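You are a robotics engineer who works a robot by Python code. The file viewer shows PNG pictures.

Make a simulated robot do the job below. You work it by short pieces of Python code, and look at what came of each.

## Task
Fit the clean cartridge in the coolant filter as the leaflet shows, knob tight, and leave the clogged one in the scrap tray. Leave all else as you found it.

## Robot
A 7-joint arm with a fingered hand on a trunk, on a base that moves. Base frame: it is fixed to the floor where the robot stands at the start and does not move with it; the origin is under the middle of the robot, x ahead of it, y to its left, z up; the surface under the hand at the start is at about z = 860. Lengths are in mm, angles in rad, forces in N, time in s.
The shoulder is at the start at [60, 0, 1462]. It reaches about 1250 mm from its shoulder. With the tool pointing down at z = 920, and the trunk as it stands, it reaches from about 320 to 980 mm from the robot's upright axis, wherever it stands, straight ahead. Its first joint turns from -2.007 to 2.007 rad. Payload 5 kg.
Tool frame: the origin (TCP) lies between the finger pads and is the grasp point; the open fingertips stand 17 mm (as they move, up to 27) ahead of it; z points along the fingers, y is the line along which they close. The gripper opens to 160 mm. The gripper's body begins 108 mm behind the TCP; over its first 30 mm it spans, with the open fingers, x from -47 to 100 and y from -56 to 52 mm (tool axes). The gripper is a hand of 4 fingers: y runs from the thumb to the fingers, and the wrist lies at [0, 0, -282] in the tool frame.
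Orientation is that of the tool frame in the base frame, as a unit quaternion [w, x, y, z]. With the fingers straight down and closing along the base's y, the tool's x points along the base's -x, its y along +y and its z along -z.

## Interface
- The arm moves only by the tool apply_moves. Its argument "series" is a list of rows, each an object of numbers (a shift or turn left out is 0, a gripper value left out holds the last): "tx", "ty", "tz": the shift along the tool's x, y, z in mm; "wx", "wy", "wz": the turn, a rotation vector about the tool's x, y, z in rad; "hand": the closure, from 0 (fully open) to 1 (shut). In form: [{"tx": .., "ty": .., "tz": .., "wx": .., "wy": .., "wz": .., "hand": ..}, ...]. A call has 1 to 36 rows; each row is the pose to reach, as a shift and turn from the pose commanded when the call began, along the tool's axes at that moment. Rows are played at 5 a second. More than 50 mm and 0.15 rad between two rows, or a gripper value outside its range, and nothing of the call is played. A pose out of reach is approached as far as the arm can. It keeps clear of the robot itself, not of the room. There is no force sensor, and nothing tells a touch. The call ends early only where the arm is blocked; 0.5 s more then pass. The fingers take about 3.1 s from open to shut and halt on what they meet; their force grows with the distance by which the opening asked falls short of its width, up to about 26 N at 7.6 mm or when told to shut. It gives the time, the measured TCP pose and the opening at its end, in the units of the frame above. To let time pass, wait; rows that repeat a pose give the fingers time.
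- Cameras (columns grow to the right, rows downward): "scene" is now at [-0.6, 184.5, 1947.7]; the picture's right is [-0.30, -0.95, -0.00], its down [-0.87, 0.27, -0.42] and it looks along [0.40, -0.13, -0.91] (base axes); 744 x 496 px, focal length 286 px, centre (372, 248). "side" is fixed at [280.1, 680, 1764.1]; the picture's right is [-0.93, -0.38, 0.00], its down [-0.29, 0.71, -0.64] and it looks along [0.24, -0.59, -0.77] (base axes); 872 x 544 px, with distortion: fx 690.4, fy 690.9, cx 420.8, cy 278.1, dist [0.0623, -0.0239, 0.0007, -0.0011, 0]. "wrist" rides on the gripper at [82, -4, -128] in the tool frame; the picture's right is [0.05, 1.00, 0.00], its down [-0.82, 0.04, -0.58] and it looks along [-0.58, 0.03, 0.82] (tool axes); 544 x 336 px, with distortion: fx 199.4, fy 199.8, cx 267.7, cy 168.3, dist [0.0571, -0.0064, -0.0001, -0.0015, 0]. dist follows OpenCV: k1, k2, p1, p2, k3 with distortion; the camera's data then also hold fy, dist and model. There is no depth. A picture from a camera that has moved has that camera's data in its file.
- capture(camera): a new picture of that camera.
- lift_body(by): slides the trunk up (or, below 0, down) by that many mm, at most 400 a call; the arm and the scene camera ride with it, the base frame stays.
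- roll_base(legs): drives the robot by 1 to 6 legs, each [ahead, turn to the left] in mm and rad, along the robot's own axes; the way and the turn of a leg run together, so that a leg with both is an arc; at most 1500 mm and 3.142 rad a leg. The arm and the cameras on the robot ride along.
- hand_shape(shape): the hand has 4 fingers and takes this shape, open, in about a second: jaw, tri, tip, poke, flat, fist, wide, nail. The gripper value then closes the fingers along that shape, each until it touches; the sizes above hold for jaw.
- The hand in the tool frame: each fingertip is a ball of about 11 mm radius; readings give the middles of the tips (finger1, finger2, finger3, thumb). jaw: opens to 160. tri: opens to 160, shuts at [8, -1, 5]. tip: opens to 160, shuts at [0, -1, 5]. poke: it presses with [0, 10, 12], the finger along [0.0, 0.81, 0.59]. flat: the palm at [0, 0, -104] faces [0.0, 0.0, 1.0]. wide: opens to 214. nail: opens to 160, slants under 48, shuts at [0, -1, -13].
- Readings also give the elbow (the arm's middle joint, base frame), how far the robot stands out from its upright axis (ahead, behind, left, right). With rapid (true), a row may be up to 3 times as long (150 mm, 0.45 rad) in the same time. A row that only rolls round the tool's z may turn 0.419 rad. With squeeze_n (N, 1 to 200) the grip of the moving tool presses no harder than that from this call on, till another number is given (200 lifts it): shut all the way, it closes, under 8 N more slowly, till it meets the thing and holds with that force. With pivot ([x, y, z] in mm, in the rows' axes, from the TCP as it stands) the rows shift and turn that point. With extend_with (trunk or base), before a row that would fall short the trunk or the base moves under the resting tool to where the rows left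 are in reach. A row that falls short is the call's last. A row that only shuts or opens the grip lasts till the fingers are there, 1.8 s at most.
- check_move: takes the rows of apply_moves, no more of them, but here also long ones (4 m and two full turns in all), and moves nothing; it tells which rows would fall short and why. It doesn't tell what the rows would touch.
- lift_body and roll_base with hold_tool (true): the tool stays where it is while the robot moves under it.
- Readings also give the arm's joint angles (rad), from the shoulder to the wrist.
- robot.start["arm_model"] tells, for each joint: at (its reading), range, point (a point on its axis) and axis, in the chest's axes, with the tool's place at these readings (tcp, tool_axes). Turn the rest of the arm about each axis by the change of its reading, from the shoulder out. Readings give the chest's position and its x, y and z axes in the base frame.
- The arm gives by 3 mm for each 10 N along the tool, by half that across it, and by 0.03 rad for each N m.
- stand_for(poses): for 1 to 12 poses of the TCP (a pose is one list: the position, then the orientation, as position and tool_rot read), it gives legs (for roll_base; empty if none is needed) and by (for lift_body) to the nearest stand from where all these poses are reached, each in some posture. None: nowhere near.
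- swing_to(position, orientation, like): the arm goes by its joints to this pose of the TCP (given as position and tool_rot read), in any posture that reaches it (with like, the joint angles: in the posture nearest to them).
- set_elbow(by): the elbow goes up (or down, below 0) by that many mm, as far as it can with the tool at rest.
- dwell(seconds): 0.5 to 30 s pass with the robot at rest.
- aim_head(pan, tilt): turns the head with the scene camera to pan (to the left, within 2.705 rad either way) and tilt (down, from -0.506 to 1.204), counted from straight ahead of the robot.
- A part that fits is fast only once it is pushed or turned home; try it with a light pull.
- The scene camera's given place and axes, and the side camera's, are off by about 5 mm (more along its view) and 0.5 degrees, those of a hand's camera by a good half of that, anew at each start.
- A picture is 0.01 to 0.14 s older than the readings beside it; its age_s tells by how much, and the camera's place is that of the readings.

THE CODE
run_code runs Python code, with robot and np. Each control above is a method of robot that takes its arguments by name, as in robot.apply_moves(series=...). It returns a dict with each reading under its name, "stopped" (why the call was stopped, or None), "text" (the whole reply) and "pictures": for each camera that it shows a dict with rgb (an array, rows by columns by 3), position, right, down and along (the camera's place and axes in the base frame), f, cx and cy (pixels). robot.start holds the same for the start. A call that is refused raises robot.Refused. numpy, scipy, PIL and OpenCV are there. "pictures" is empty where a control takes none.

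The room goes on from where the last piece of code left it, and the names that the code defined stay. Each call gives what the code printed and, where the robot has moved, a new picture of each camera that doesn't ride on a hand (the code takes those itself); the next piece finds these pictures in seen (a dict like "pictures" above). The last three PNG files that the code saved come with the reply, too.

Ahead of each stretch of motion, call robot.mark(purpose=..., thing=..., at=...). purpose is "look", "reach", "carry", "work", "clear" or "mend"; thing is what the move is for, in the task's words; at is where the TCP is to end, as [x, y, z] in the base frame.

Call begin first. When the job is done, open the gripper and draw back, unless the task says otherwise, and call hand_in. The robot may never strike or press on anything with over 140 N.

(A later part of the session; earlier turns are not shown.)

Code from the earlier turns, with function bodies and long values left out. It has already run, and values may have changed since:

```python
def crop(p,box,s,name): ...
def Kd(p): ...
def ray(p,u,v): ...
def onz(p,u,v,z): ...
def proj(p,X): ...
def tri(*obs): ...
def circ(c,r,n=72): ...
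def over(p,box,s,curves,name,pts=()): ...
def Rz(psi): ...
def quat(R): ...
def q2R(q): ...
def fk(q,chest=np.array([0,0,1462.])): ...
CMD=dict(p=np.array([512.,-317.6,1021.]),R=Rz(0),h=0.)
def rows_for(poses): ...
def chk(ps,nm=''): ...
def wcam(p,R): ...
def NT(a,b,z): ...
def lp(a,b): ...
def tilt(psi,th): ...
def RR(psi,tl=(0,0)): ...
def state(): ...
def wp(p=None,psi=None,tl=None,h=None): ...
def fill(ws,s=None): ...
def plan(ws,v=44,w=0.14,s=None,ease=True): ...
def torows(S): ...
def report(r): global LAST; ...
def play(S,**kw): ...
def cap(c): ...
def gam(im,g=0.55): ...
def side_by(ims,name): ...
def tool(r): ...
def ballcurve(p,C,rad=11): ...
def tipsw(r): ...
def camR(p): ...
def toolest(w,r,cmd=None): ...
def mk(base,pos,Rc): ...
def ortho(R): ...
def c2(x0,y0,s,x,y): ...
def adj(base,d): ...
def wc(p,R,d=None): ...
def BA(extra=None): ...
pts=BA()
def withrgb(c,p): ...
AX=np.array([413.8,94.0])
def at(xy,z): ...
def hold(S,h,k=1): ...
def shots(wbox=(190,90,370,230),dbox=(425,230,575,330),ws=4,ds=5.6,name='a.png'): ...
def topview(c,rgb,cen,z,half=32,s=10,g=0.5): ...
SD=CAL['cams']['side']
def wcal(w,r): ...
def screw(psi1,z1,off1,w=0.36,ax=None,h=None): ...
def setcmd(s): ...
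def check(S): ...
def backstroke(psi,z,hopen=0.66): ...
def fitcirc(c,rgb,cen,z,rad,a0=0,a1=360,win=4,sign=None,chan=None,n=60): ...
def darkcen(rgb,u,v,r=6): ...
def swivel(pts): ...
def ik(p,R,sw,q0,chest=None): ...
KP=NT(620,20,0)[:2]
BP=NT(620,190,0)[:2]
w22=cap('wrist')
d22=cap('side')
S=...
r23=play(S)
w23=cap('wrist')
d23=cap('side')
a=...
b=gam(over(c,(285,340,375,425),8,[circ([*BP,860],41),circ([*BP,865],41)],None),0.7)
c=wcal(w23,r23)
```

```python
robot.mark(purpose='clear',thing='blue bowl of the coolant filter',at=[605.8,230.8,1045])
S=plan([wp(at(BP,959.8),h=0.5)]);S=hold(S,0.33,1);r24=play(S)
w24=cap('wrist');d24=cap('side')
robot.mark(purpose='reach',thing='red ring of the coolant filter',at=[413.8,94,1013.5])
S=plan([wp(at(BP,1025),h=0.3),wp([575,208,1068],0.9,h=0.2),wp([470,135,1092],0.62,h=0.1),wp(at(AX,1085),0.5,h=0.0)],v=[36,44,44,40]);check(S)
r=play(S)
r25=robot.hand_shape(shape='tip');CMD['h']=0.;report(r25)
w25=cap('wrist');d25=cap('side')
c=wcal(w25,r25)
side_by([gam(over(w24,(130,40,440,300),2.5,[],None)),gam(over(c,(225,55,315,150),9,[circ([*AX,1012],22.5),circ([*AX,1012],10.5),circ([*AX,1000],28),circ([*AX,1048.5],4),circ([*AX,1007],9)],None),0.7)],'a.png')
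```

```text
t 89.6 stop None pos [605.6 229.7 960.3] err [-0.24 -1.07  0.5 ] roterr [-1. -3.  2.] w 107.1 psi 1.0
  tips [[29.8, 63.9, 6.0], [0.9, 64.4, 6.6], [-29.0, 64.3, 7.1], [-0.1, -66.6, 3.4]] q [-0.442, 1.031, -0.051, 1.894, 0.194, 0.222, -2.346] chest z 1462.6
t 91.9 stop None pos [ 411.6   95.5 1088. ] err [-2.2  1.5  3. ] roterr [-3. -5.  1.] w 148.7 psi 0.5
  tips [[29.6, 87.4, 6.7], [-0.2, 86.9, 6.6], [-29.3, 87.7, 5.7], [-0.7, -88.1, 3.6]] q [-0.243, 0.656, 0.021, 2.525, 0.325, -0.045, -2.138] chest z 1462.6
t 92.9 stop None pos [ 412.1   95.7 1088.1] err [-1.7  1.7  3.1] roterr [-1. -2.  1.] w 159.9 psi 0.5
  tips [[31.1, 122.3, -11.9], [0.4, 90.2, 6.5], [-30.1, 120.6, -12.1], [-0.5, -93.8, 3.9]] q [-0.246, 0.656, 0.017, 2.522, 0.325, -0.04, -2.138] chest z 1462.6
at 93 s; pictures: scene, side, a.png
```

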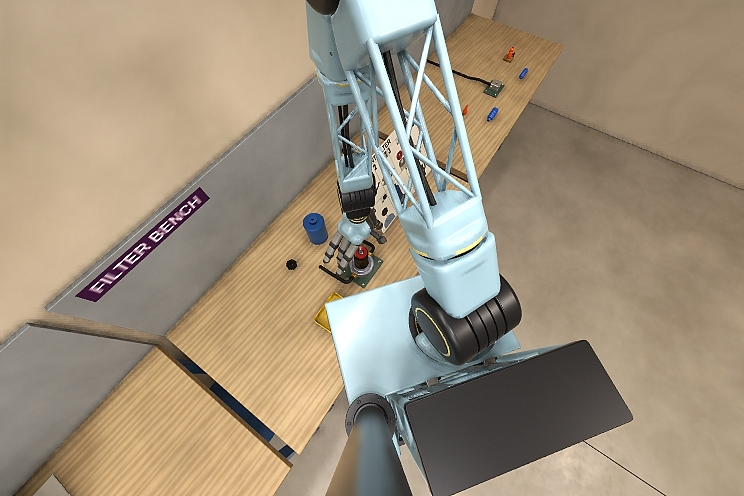

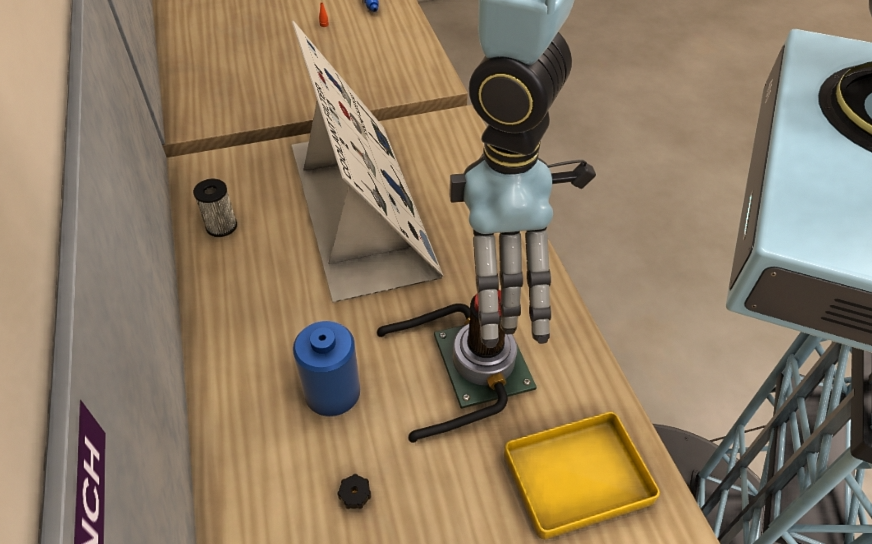

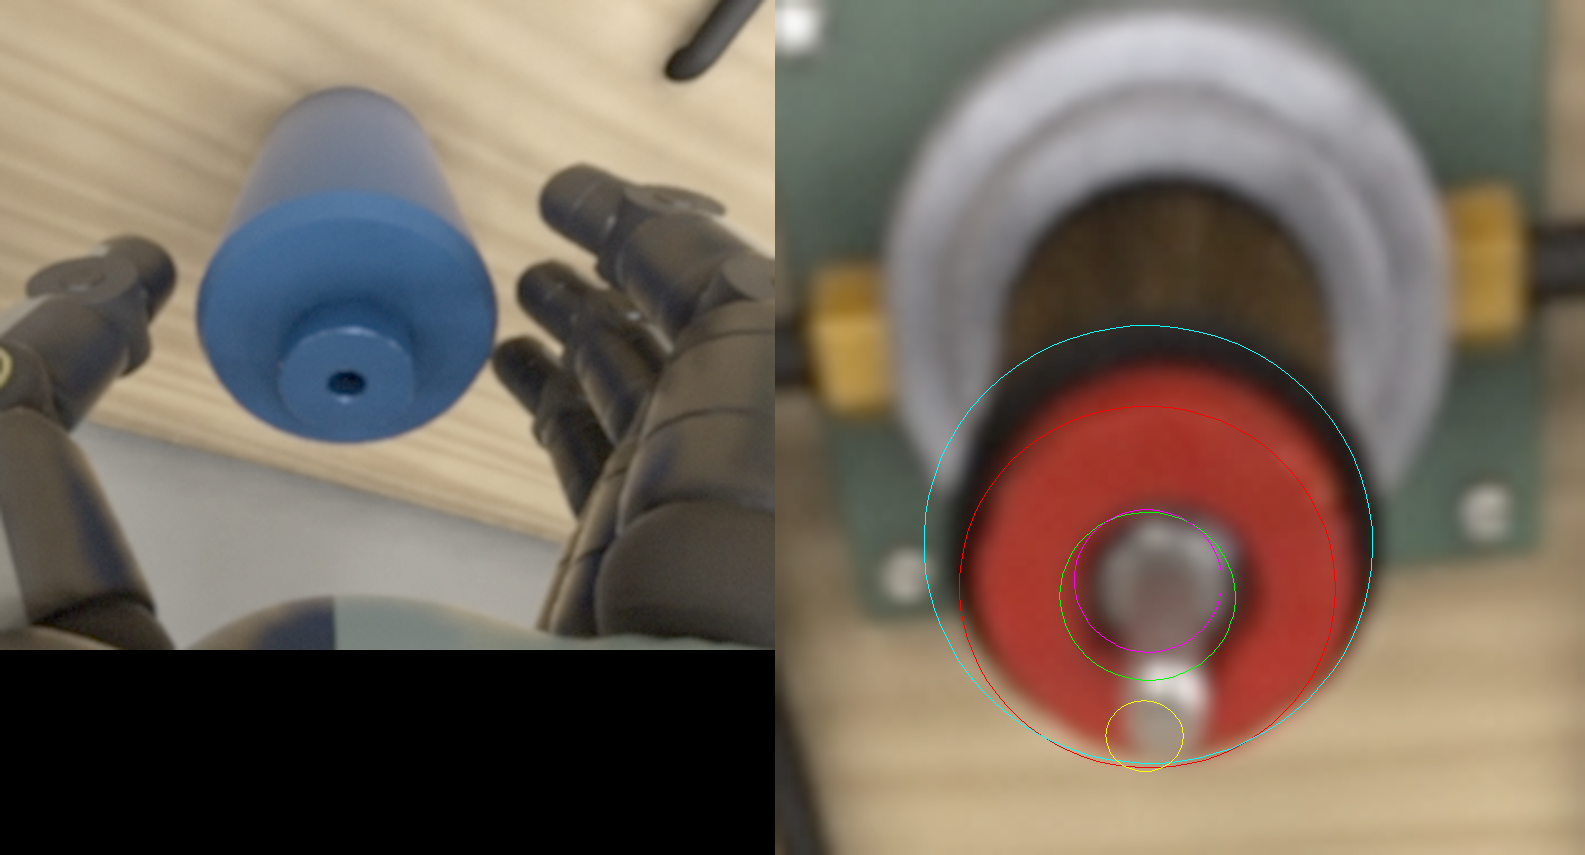

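```python
SCR=np.array([pts[k] for k in('sFn','sBn','sBp','sFp')])
def brightcen(rgb,u,v,r=4):
    g=rgb.astype(float).min(2);u0,v0=int(round(u)),int(round(v));sub=g[v0-r:v0+r+1,u0-r:u0+r+1]
    w=np.clip(sub-(np.percentile(sub,20)*0.6+sub.max()*0.4),0,None);Y,X=np.mgrid[v0-r:v0+r+1,u0-r:u0+r+1]
    return np.array([(w*X).sum(),(w*Y).sum()])/w.sum()
def ccam(w): return withrgb(wc(CMD['p'],CMD['R']),w)
c=ccam(w25)
for X in SCR:
    q=proj(c,X)[0];print(q,brightcen(w25['rgb'],*q)-q, proj(wcal(w25,r25),X)[0]-q)
gam(over(c,(215,45,325,150),9,[circ([*AX,1012],22.5),circ([*AX,1012],10.5),circ([*AX,1000],28),circ([*AX,1048.5],4),circ([*AX,1007],9),circ([*AX,910],28),circ([*AX,898],47)],None,SCR),0.7).save('a.png')
c=withrgb(SD,d25)
T=[CMD['p']+CMD['R']@np.array(t) for t in r25['fingertips']]
gam(over(c,(465,290,565,355),9,[ballcurve(c,C,9.5) for C in T[:3]],None),0.7).save('b.png')
p_,R_,_=fk(np.array(r25['joint angles']),np.array(r25['chest position']));print(p_-CMD['p'])
```

```text
[302.95  47.45] [ 0.35 -0.46] [-1.29 -0.04]
[303.35 111.87] [ 0.15 -0.62] [-1.19 -0.51]
[238.63 119.39] [ 0.48 -0.9 ] [-0.71 -0.72]
[225.53  58.12] [ 1.06 -1.01] [-0.64 -0.34]
[-0.64  0.51  3.15]
at 93 s; pictures: a.png, b.png
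```

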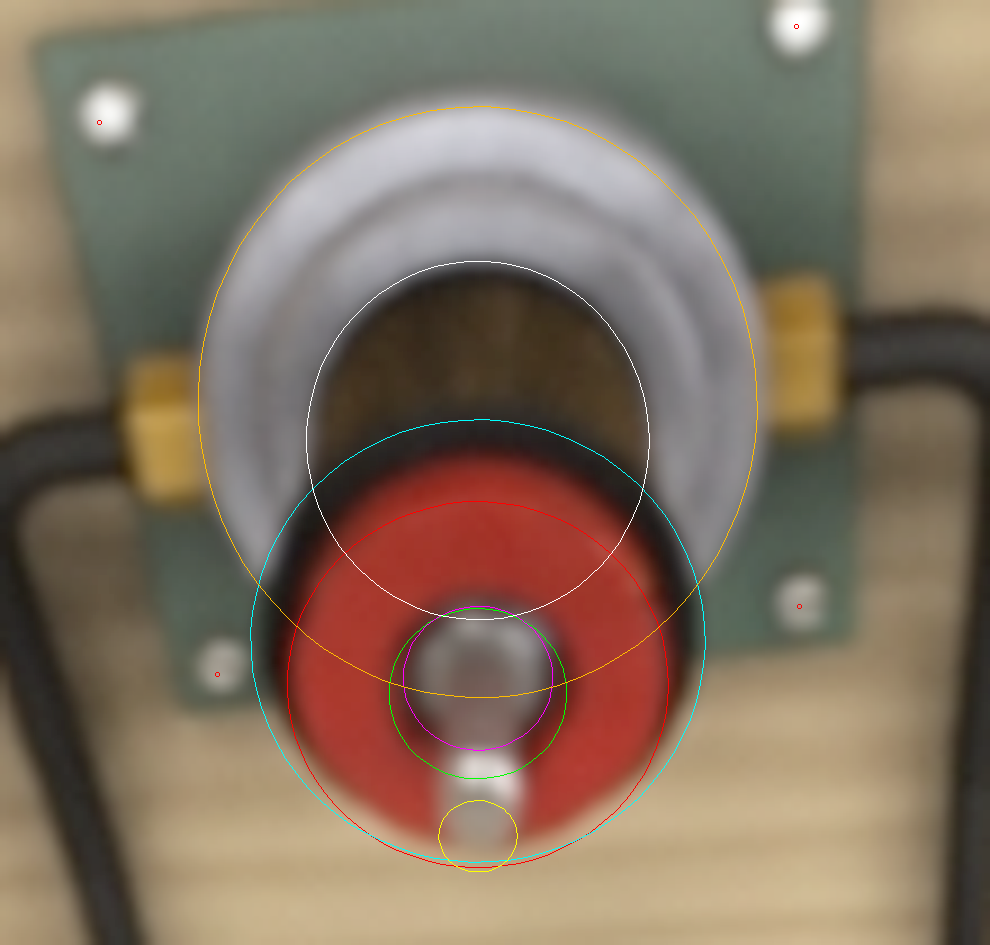

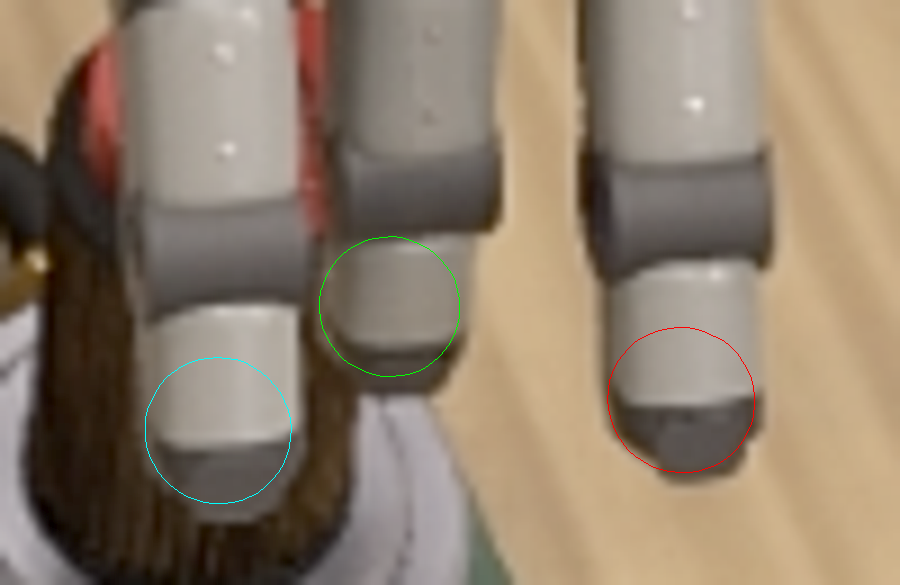

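```python
S=plan([wp(at(AX,1045),h=0.45),wp(at(AX,1022),h=0.58),wp(at(AX,1013.5),h=0.6)],v=[16,10,5]);check(S)
r26=play(S)
def fkerr(r):
    p_,R_,_=fk(np.array(r['joint angles']),np.array(r['chest position']));return p_-CMD['p']
w26=cap('wrist');d26=cap('side');print(fkerr(r26),toolest(w26,r26)[0]-CMD['p'])
c=ccam(w26)
gam(over(c,(200,90,340,225),7,[circ([*AX,1012],22.5),circ([*AX,1012],10.5),circ([*AX,1000],27),circ([*AX,1048.5],4),circ([*AX,1007],9)],None,SCR),0.7).save('a.png')
```

```text
t 95.0 stop None pos [ 413.5   92.9 1015. ] err [-0.3 -1.1  1.5] roterr [-3. -5.  1.] w 68.7 psi 0.5
  tips [[30.3, 124.6, -15.1], [0.2, 43.0, 6.3], [-29.8, 125.1, -15.1], [0.5, -49.1, 4.2]] q [-0.169, 0.857, 0.091, 2.466, 0.372, -0.195, -2.211] chest z 1462.3
[0.05 0.16 1.45] [ 0.24 -1.1   0.96]
at 95 s; pictures: scene, side, a.png
```

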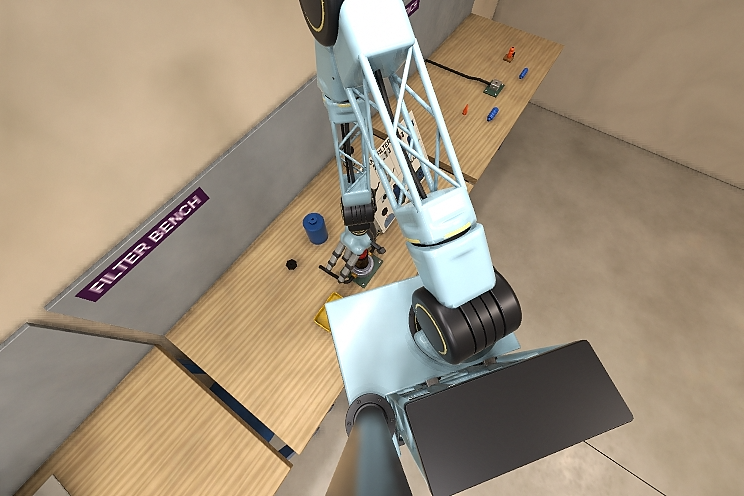

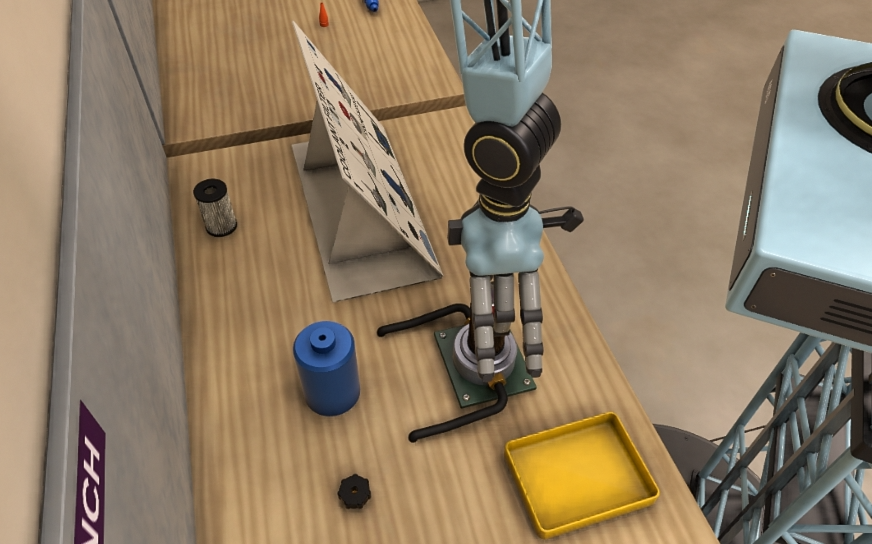

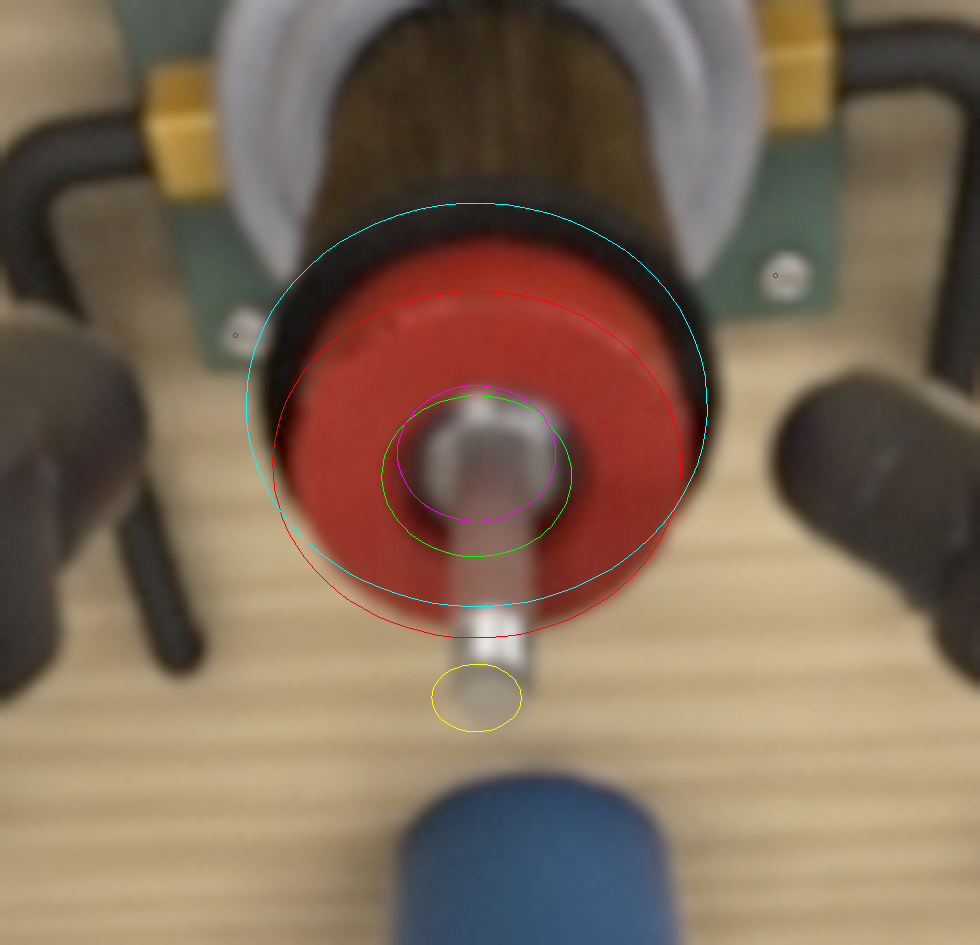

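```python
AR=AX+[-0.7,1.3]
S=plan([wp(at(AR,1012),h=0.66)]);S=hold(S,0.9,2);r27=play(S,squeeze_n=10)
w27=cap('wrist')
robot.mark(purpose='carry',thing='red ring of the coolant filter',at=[605.8,230.8,1015])
S=plan([wp(at(AR,1028))],v=6);r28=play(S)
w28=cap('wrist');d28=cap('side')
side_by([gam(over(w,(200,90,340,225),5.5,[],None),0.7) for w in(w27,w28)],'a.png')
```

```text
t 96.7 stop None pos [ 413.3   95.3 1013.8] err [0.2 0.  1.8] roterr [-3. -5.  1.] w 44.4 psi 0.5
  tips [[30.6, 110.3, -5.2], [-0.2, 32.4, 5.7], [-30.4, 111.2, -5.9], [0.0, -31.8, 2.3]] q [-0.171, 0.859, 0.093, 2.466, 0.374, -0.197, -2.21] chest z 1462.3
t 98.0 stop None pos [ 413.9   95.5 1027.4] err [ 0.8  0.2 -0.6] roterr [-3. -5.  1.] w 39.0 psi 0.5
  tips [[29.8, 99.9, 1.6], [0.2, 30.6, 5.8], [-30.4, 100.9, 1.3], [0.2, -30.0, 4.3]] q [-0.182, 0.82, 0.082, 2.478, 0.374, -0.169, -2.206] chest z 1462.2
at 98 s; pictures: scene, side, a.png
```

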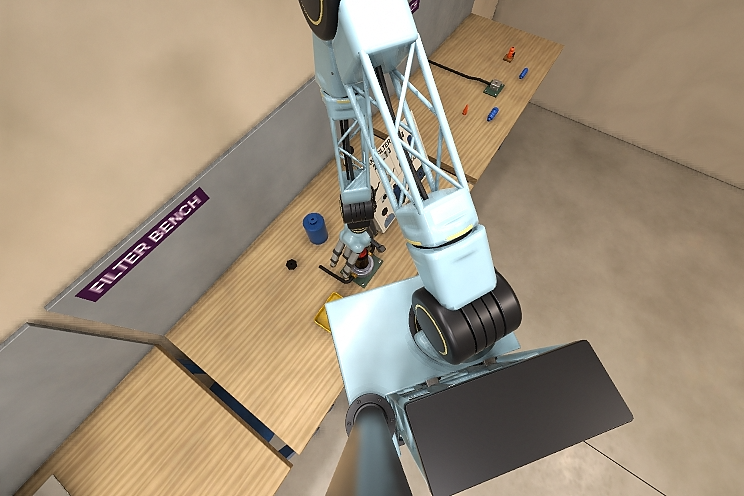

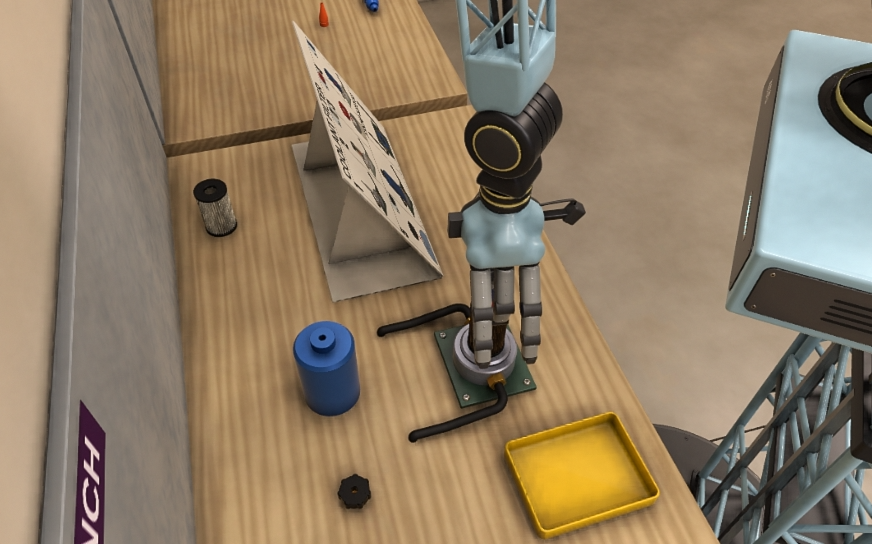

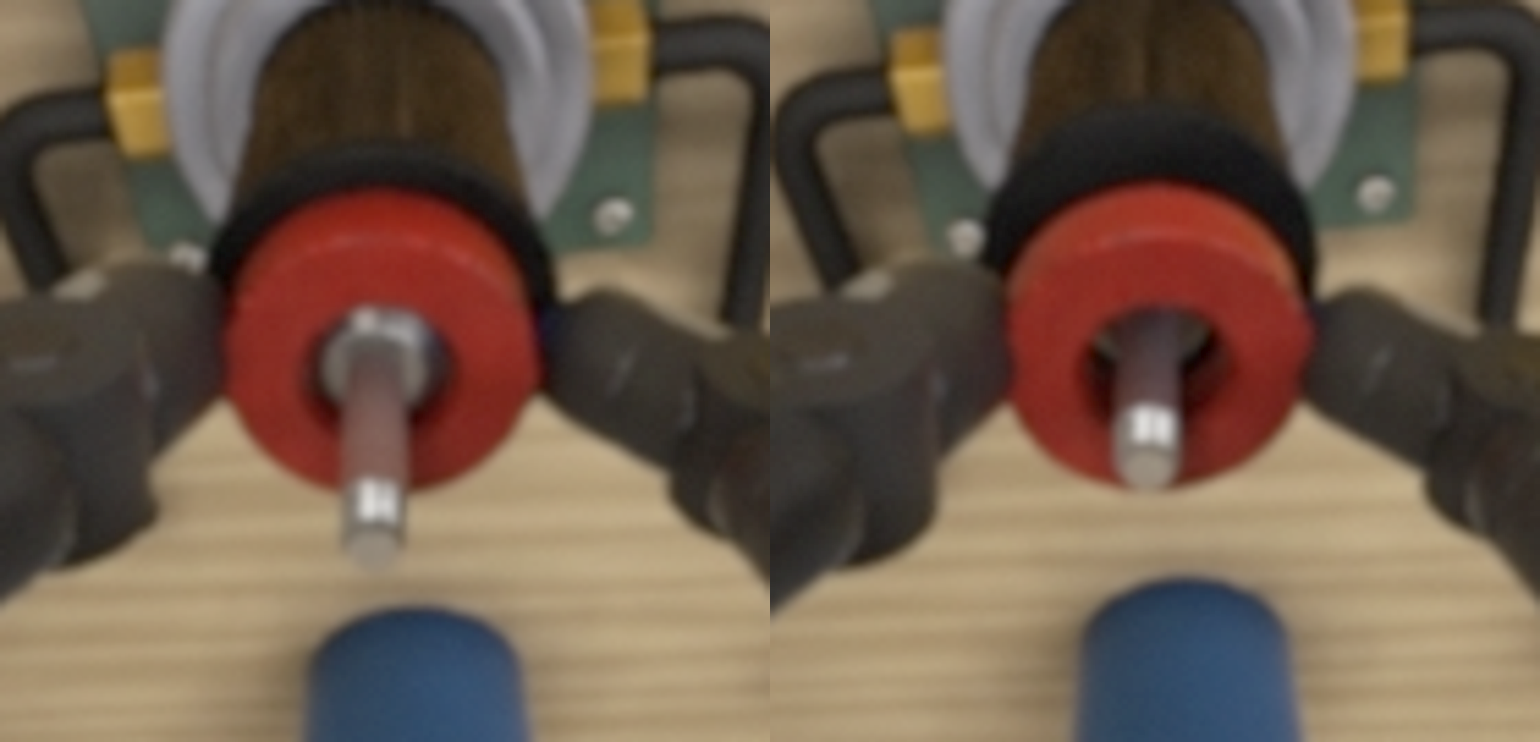

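```python
hc=darkcen(d28['rgb'],322.5,338,r=3);print(hc)
h24=darkcen(w24['rgb'],268,192.5,r=4);h23=darkcen(w23['rgb'],269.5,196.5,r=4);h22=darkcen(w22['rgb'],269.5,196.5,r=4);print(h22,h23,h24)
c24=wc(at(BP,959.8),Rz(1.0));print(tri((SD,*hc),(c24,*h24)),tri((SD,*hc),(wcal(w24,r24),*h24)))
for z in(1000,1002,1004):print(z,onz(SD,*hc,z),onz(c24,*h24,z))
c=withrgb(SD,d28);B2=onz(SD,*hc,1001)[:2]
gam(over(c,(285,315,370,420),9,[circ([*B2,1001],16),circ([*B2,1001],4.5),circ([*B2,980],41.5),circ([*B2,860],41.5)],None),0.7).save('a.png')
```

```text
[321.99 337.2 ]
[271.6  194.73] [271.18 194.69] [270.06 190.76]
(array([605.06, 230.69, 997.65]), [1.1, 1.1]) (array([605.33, 229.9 , 996.16]), [1.4, 1.4])
1000 [ 605.25  231.8  1000.  ] [ 602.86  228.52 1000.  ]
1002 [ 604.4   232.97 1002.  ] [ 602.    226.95 1002.  ]
1004 [ 603.54  234.14 1004.  ] [ 601.15  225.38 1004.  ]
at 98 s; pictures: a.png
```

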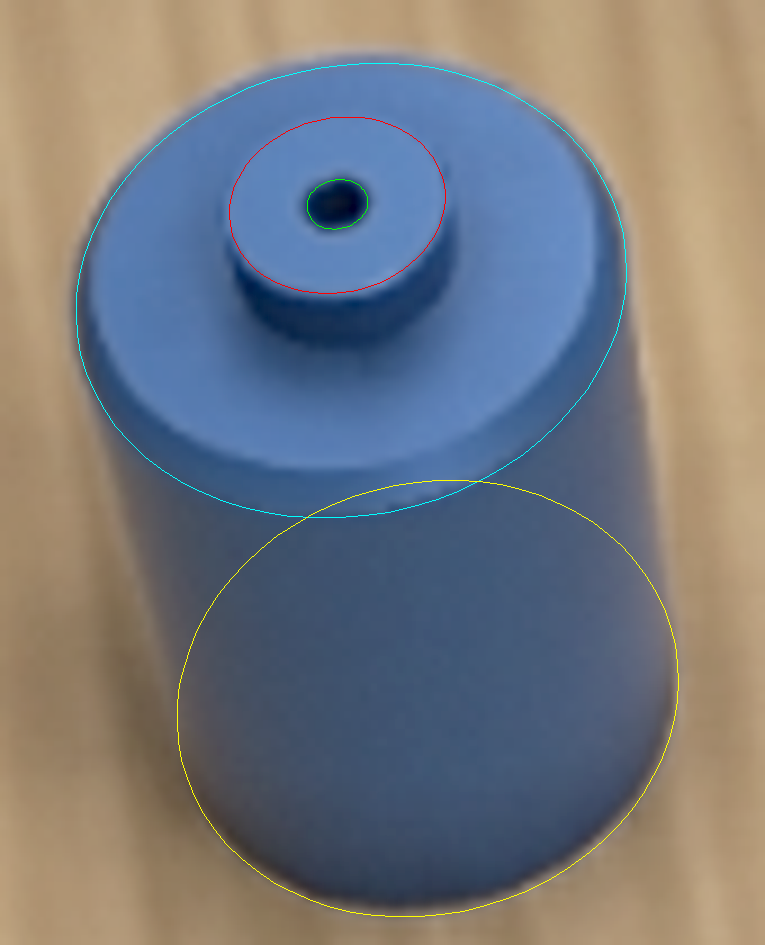

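```python
B2=np.array([605.3,230.2])
robot.mark(purpose='carry',thing='red ring of the coolant filter',at=[605.3,230.2,1012.5])
S=plan([wp(at(AR,1070)),wp(at(AR+[10,7],1082)),wp([520,170,1080],0.6),wp(at(B2+[-6,-4],1042),0.7),wp(at(B2,1022)),wp(at(B2,1012.5))],v=[18,20,44,44,14,4]);check(S)
r29=play(S);print(fkerr(r29))
w29=cap('wrist');d29=cap('side')
side_by([gam(over(w,(200,90,340,225),5.5,[],None),0.7) for w in(w28,w29)],'a.png')
gam(over(d29,(270,280,390,400),7,[],None),0.7).save('b.png')
```

```text
t 101.3 stop None pos [ 604.3  229.1 1014.6] err [-1.  -1.1  2.1] roterr [ 1. -4. -4.] w 38.8 psi 0.7
  tips [[30.1, 94.9, 4.0], [-0.4, 30.5, 5.7], [-29.5, 95.0, 3.8], [0.2, -30.0, 4.3]] q [-0.501, 0.93, -0.124, 1.944, 0.358, 0.284, -2.185] chest z 1462.3
[-0.36 -0.16  2.  ]
at 101 s; pictures: scene, side, a.png, b.png
```

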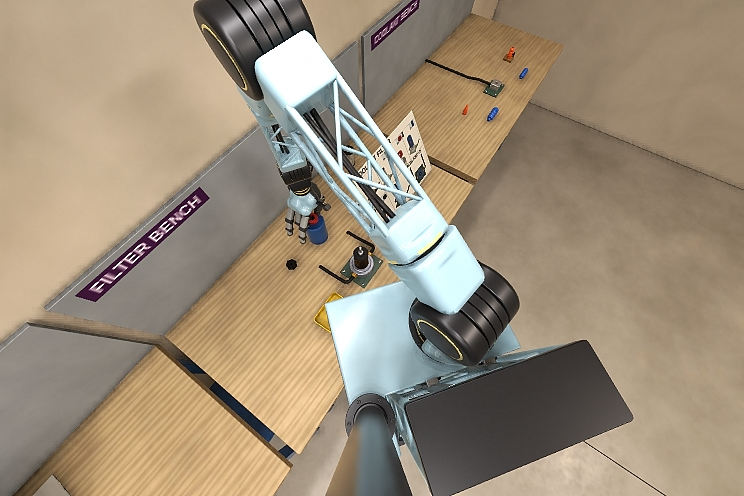

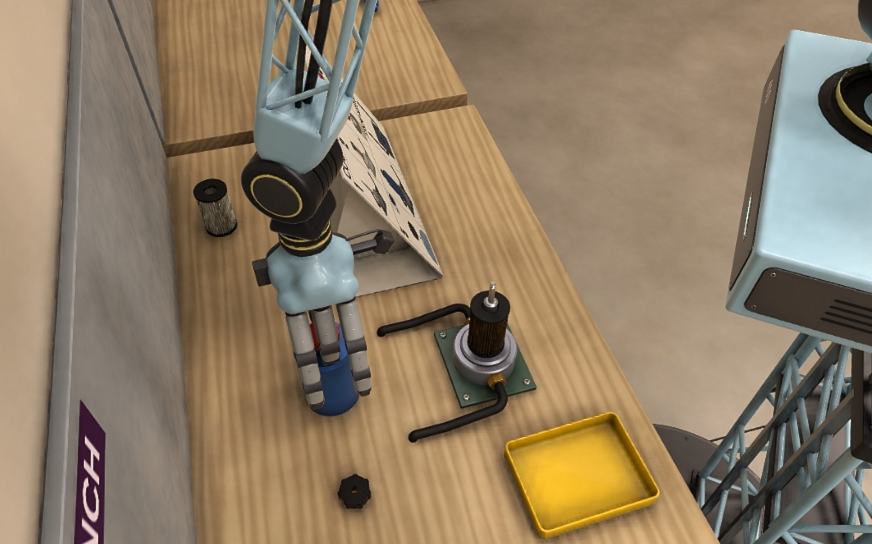

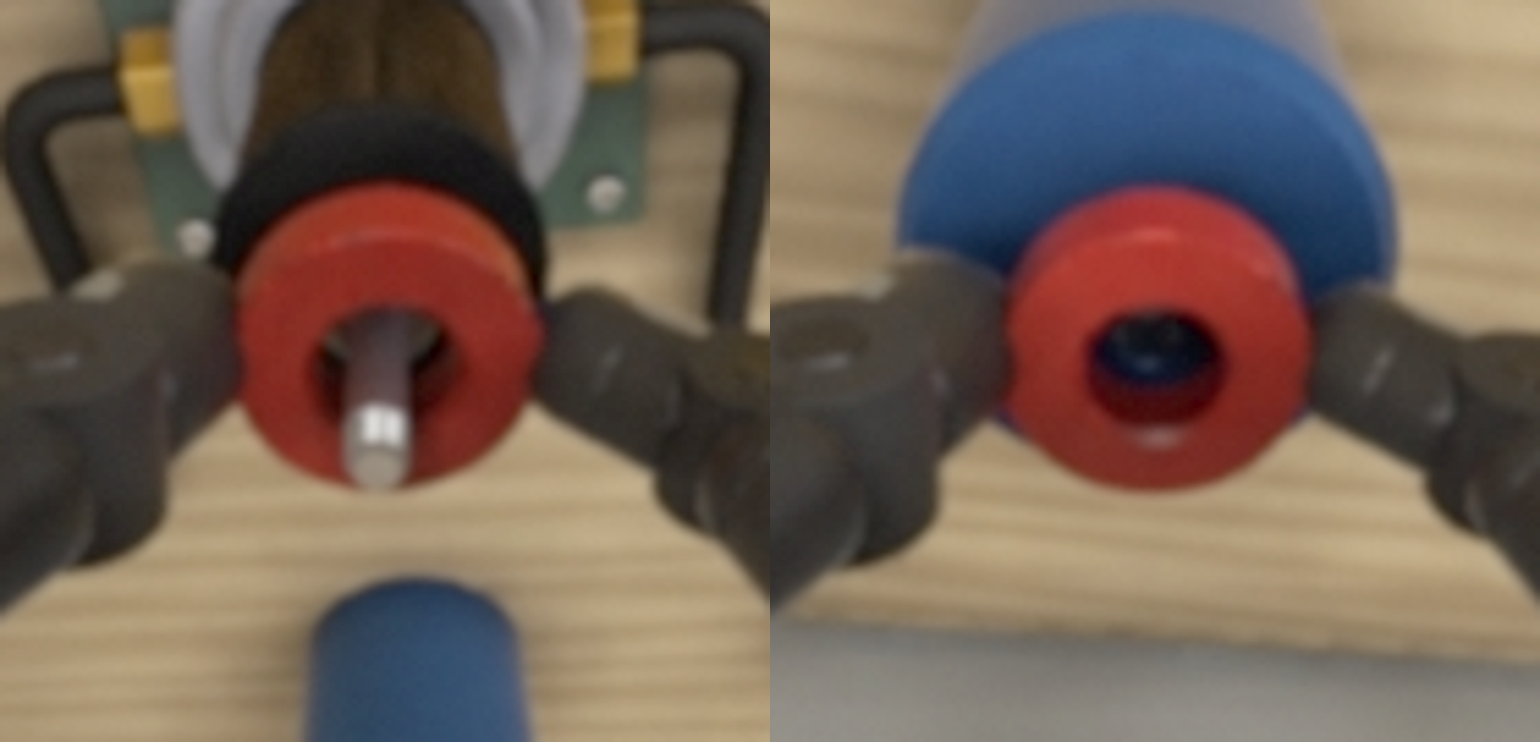

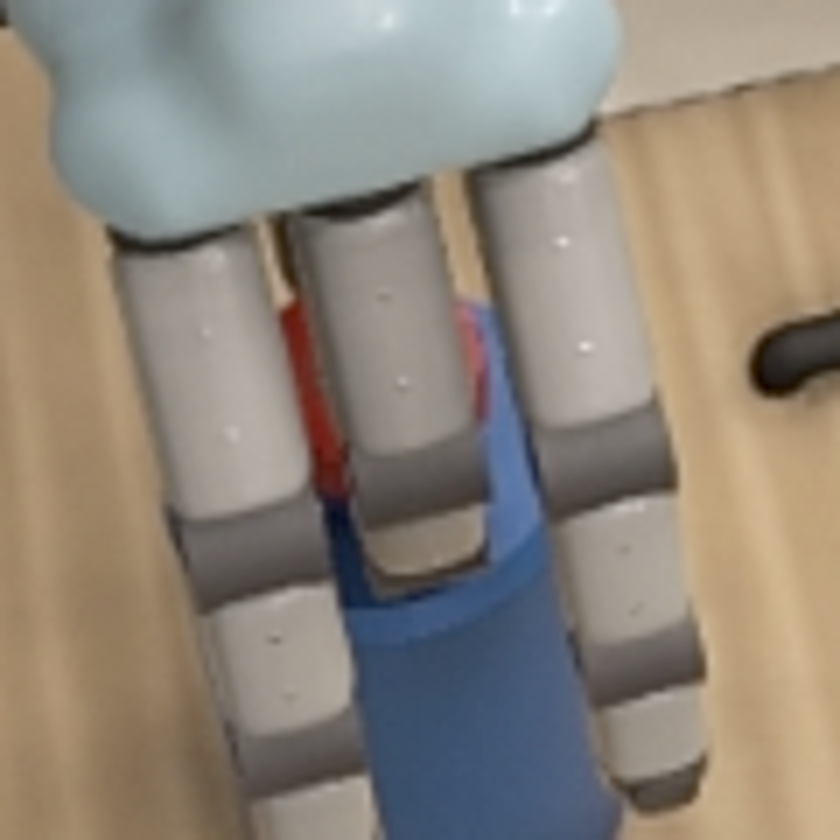

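```python
robot.mark(purpose='clear',thing='red ring of the coolant filter',at=[605.3,230.2,1060])
S=plan([wp(at(B2,1011.8),h=0.72)]);S=hold(S,0.6,1);r30=play(S,squeeze_n=200)
w30=cap('wrist')
robot.mark(purpose='reach',thing='clogged cartridge',at=[413.8,94,980])
S=plan([wp(at(B2,1045),h=0.55),wp([570,205,1078],0.68,h=0.4),wp([470,135,1090],0.66,h=0.2),wp(at(AX,1080),0.66,h=0.0)],v=[24,44,44,40]);check(S)
r=play(S)
r31=robot.hand_shape(shape='jaw');CMD['h']=0.;report(r31);print(fkerr(r31))
w31=cap('wrist');d31=cap('side')
c=ccam(w31)
side_by([gam(over(w30,(200,90,340,225),5,[],None),0.7),gam(over(c,(215,45,325,150),7,[circ([*AX,1000],27),circ([*AX,1048.5],4),circ([*AX,1007],9),circ([*AX,910],27),circ([*AX,898],47)],None,SCR),0.7)],'a.png')
c=withrgb(SD,d29)
side_by([gam(over(c,(450,275,525,390),8,[circ([*AX,1000],27),circ([*AX,910],27),circ([*AX,1048.5],4),circ([*AX,1007],9),circ([*AX,1000],10)],None),0.5),gam(over(d31,(285,305,370,420),8,[],None),0.7)],'b.png')
```

```text
t 102.8 stop None pos [ 604.5  230.1 1011.3] err [-0.8 -0.1 -0.5] roterr [-3. -3. -2.] w 63.4 psi 0.7
  tips [[29.6, 122.7, -13.5], [0.5, 42.2, 6.5], [-28.7, 122.7, -13.0], [-0.1, -45.0, 3.9]] q [-0.503, 0.934, -0.124, 1.943, 0.358, 0.283, -2.183] chest z 1462.3
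t 105.1 stop None pos [ 413.    95.7 1081.3] err [-0.8  1.7  1.3] roterr [ 1. -4.  6.] w 106.0 psi 0.66
  tips [[29.4, 125.0, -15.3], [0.1, 65.5, 6.8], [-30.6, 123.7, -15.4], [-0.3, -67.3, 3.7]] q [-0.236, 0.672, 0.023, 2.52, 0.246, -0.056, -2.225] chest z 1462.3
t 106.1 stop None pos [ 413.1   93.  1080.9] err [-0.7 -1.   0.9] roterr [0. 0. 4.] w 159.2 psi 0.66
  tips [[29.6, 90.7, 6.0], [0.3, 90.8, 5.6], [-29.8, 91.4, 5.6], [0.1, -91.3, 5.0]] q [-0.237, 0.674, 0.021, 2.519, 0.244, -0.052, -2.225] chest z 1462.3
[-1.54 -0.55  1.36]
at 106 s; pictures: scene, side, a.png, b.png
```

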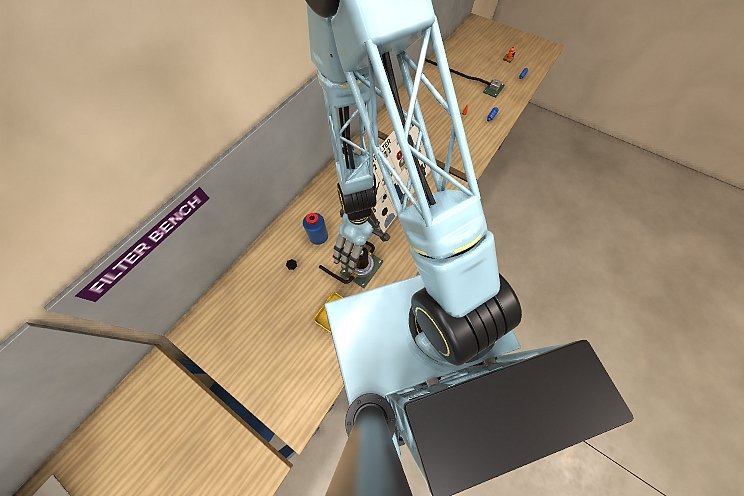

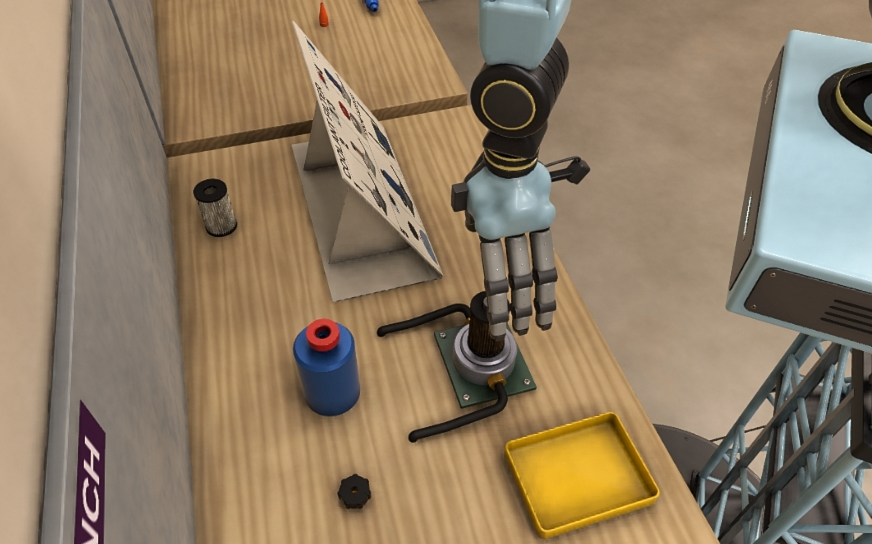

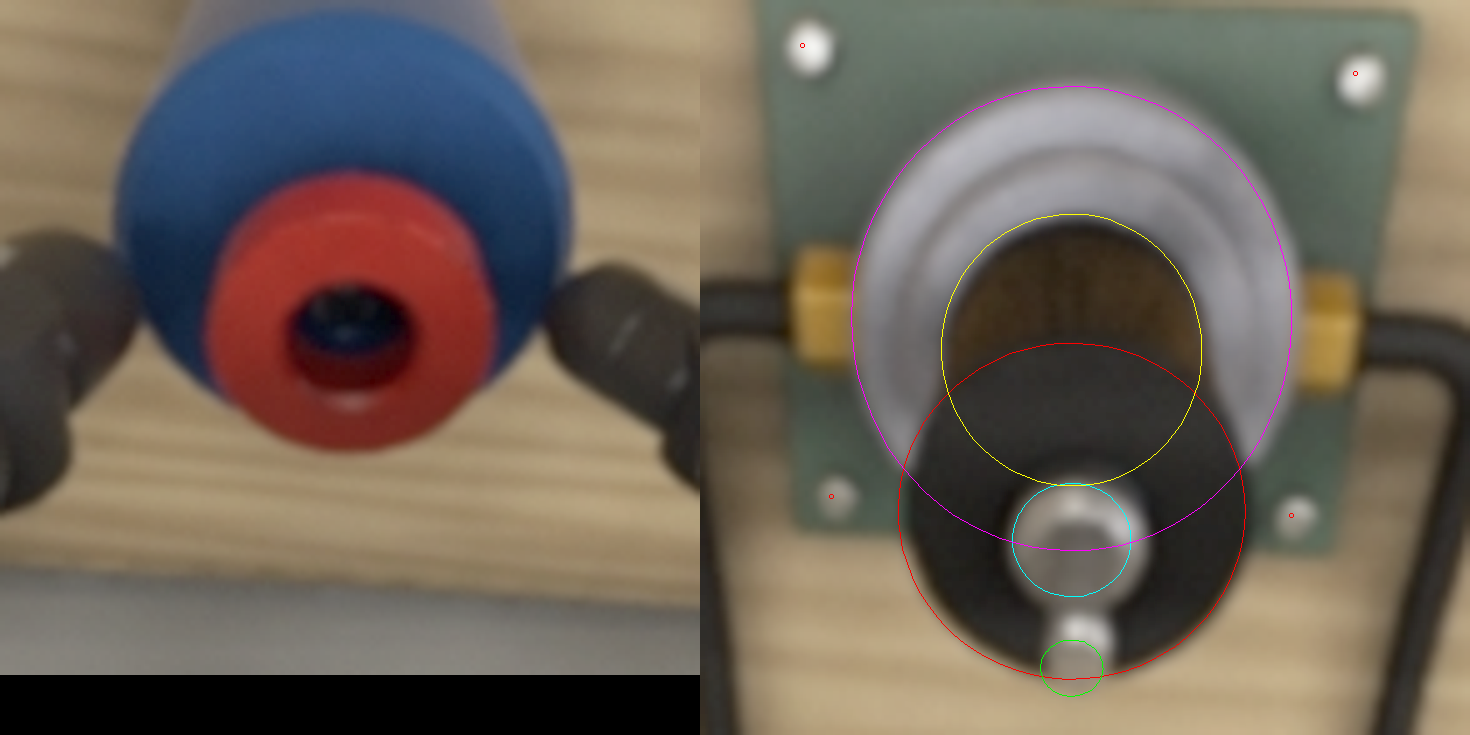

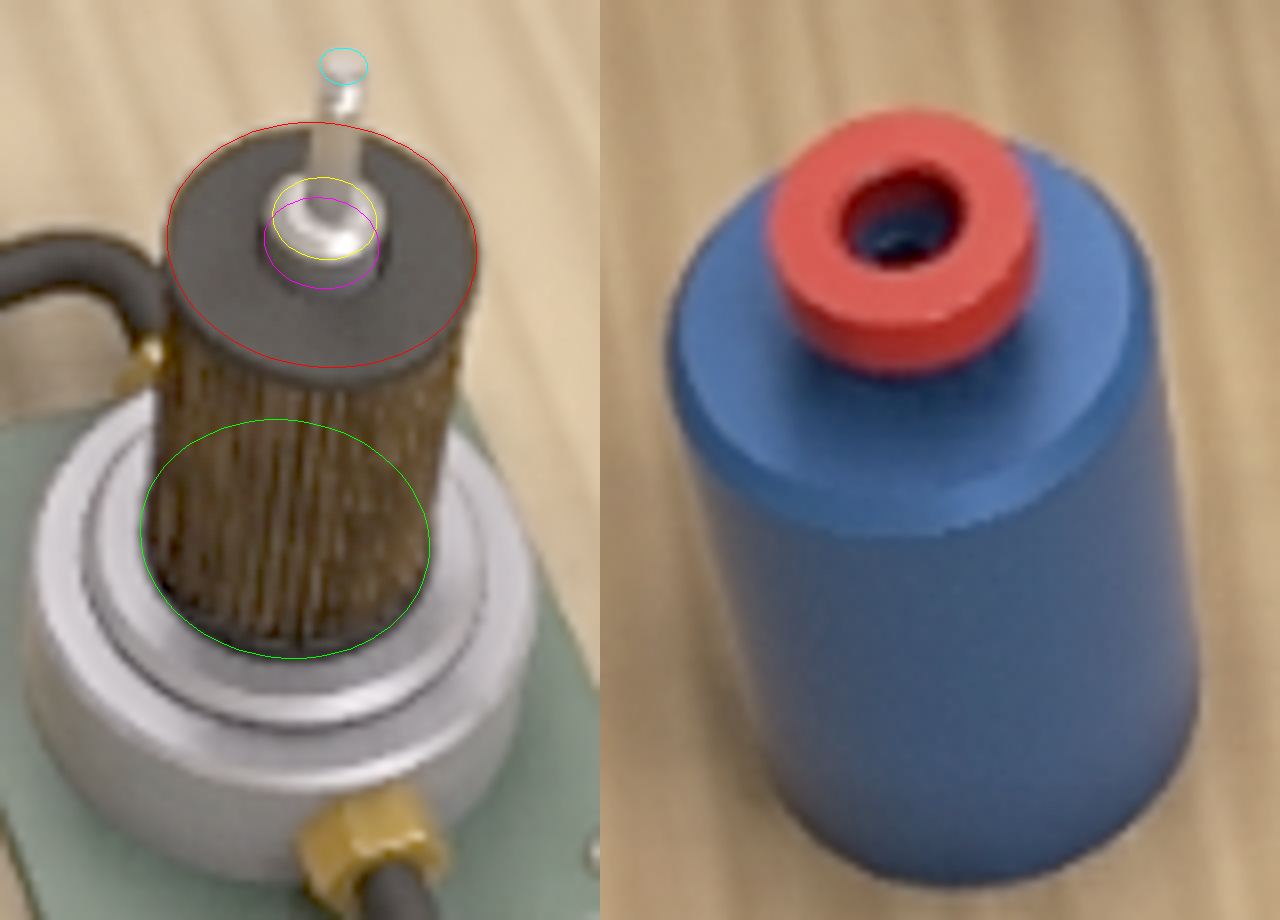

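```python
AC=np.array([413.3,94.7])
S=plan([wp(at(AC,1030),h=0.35),wp(at(AC,980),h=0.5)],v=[22,18]);S=hold(S,0.86,2);check(S)
r32=play(S);print(fkerr(r32))
w32=cap('wrist');d32=cap('side')
c=ccam(w32)
gam(over(c,(190,60,350,270),4.5,[circ([*AC,1000],27),circ([*AC,1048.5],4),circ([*AC,1007],10),circ([*AC,910],27),circ([*AC,898],47)],None,SCR),0.7).save('a.png')
for uv in[(506,446),(612,413),(659,493),(543,536)]:print(onz(SD,*uv,885))
print(onz(SD,582,481,863))
```

```text
t 109.7 stop None pos [413.3  93.2 979.2] err [ 0.  -1.5 -0.8] roterr [2. 1. 4.] w 42.7 psi 0.66
  tips [[30.0, 20.8, 3.4], [-0.5, 37.2, 6.7], [-30.3, 22.7, 5.7], [0.1, -36.2, 4.3]] q [-0.168, 0.944, 0.086, 2.431, 0.284, -0.243, -2.292] chest z 1461.3
[ 1.06 -1.64  0.32]
[335.18 230.46 885.  ]
[211.64 124.3  885.  ]
[130.86 216.68 885.  ]
[255.41 328.91 885.  ]
[225.79 228.57 863.  ]
at 110 s; pictures: scene, side, a.png
```

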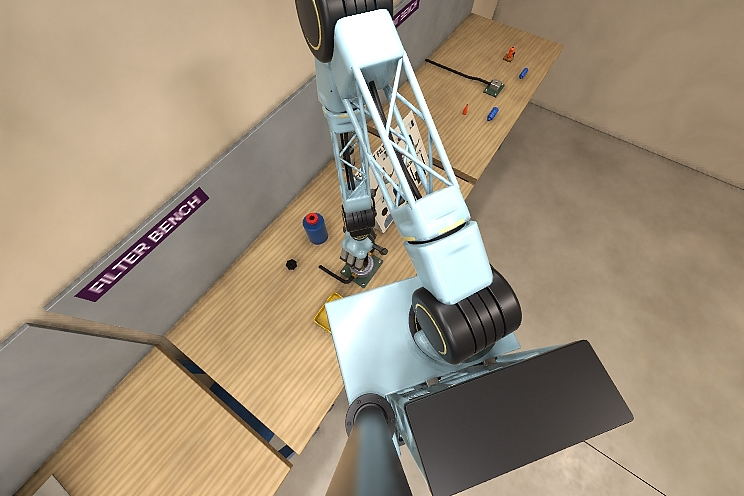

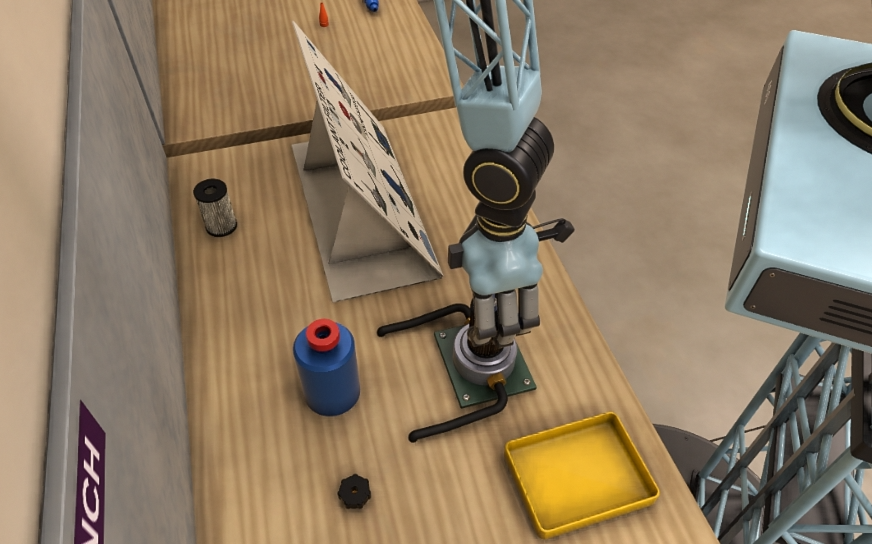

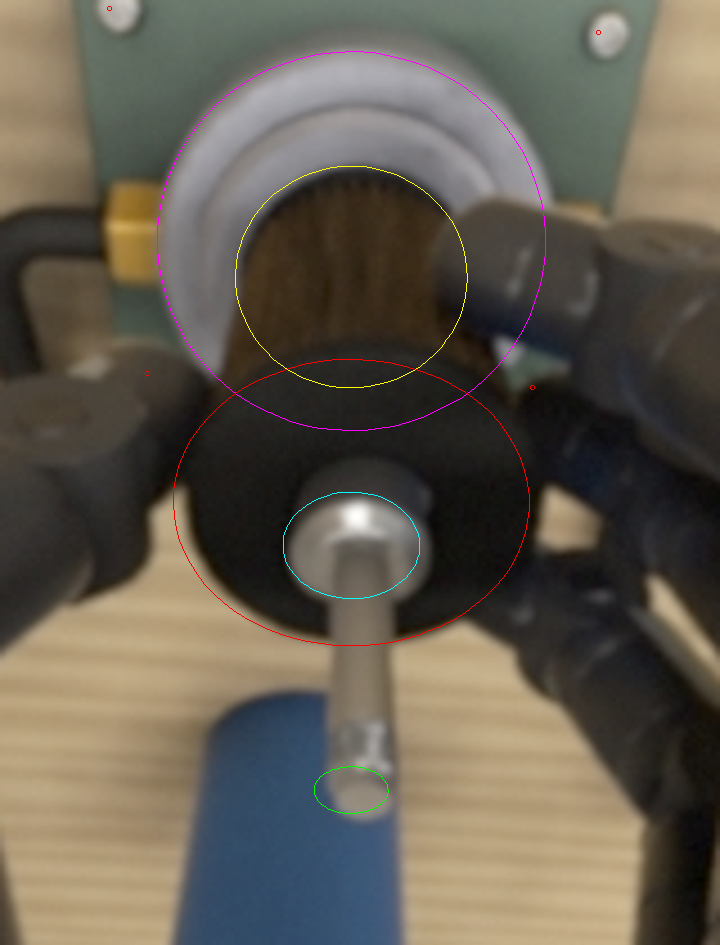

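```python
TP=np.array([258.,240.])
robot.mark(purpose='carry',thing='clogged cartridge',at=[258,240,933])
S=plan([wp(at(AX,1004))],v=7);check(S)
r33=play(S);print(fkerr(r33))
w33=cap('wrist');d33=cap('side')
side_by([gam(over(w,(190,60,350,270),4,[],None),0.6) for w in(w32,w33)],'a.png')
gam(over(d33,(440,290,550,400),7,[],None),0.6).save('b.png')
```

```text
t 111.0 stop None pos [ 414.6   93.5 1003.7] err [ 0.8 -0.5 -0.3] roterr [1. 3. 4.] w 41.9 psi 0.66
  tips [[30.0, 20.8, 3.4], [-0.5, 37.2, 6.7], [-30.3, 22.7, 5.7], [0.1, -36.2, 4.3]] q [-0.18, 0.881, 0.075, 2.456, 0.283, -0.204, -2.285] chest z 1461.3
[ 0.87 -1.21  0.4 ]
at 111 s; pictures: scene, side, a.png, b.png
```

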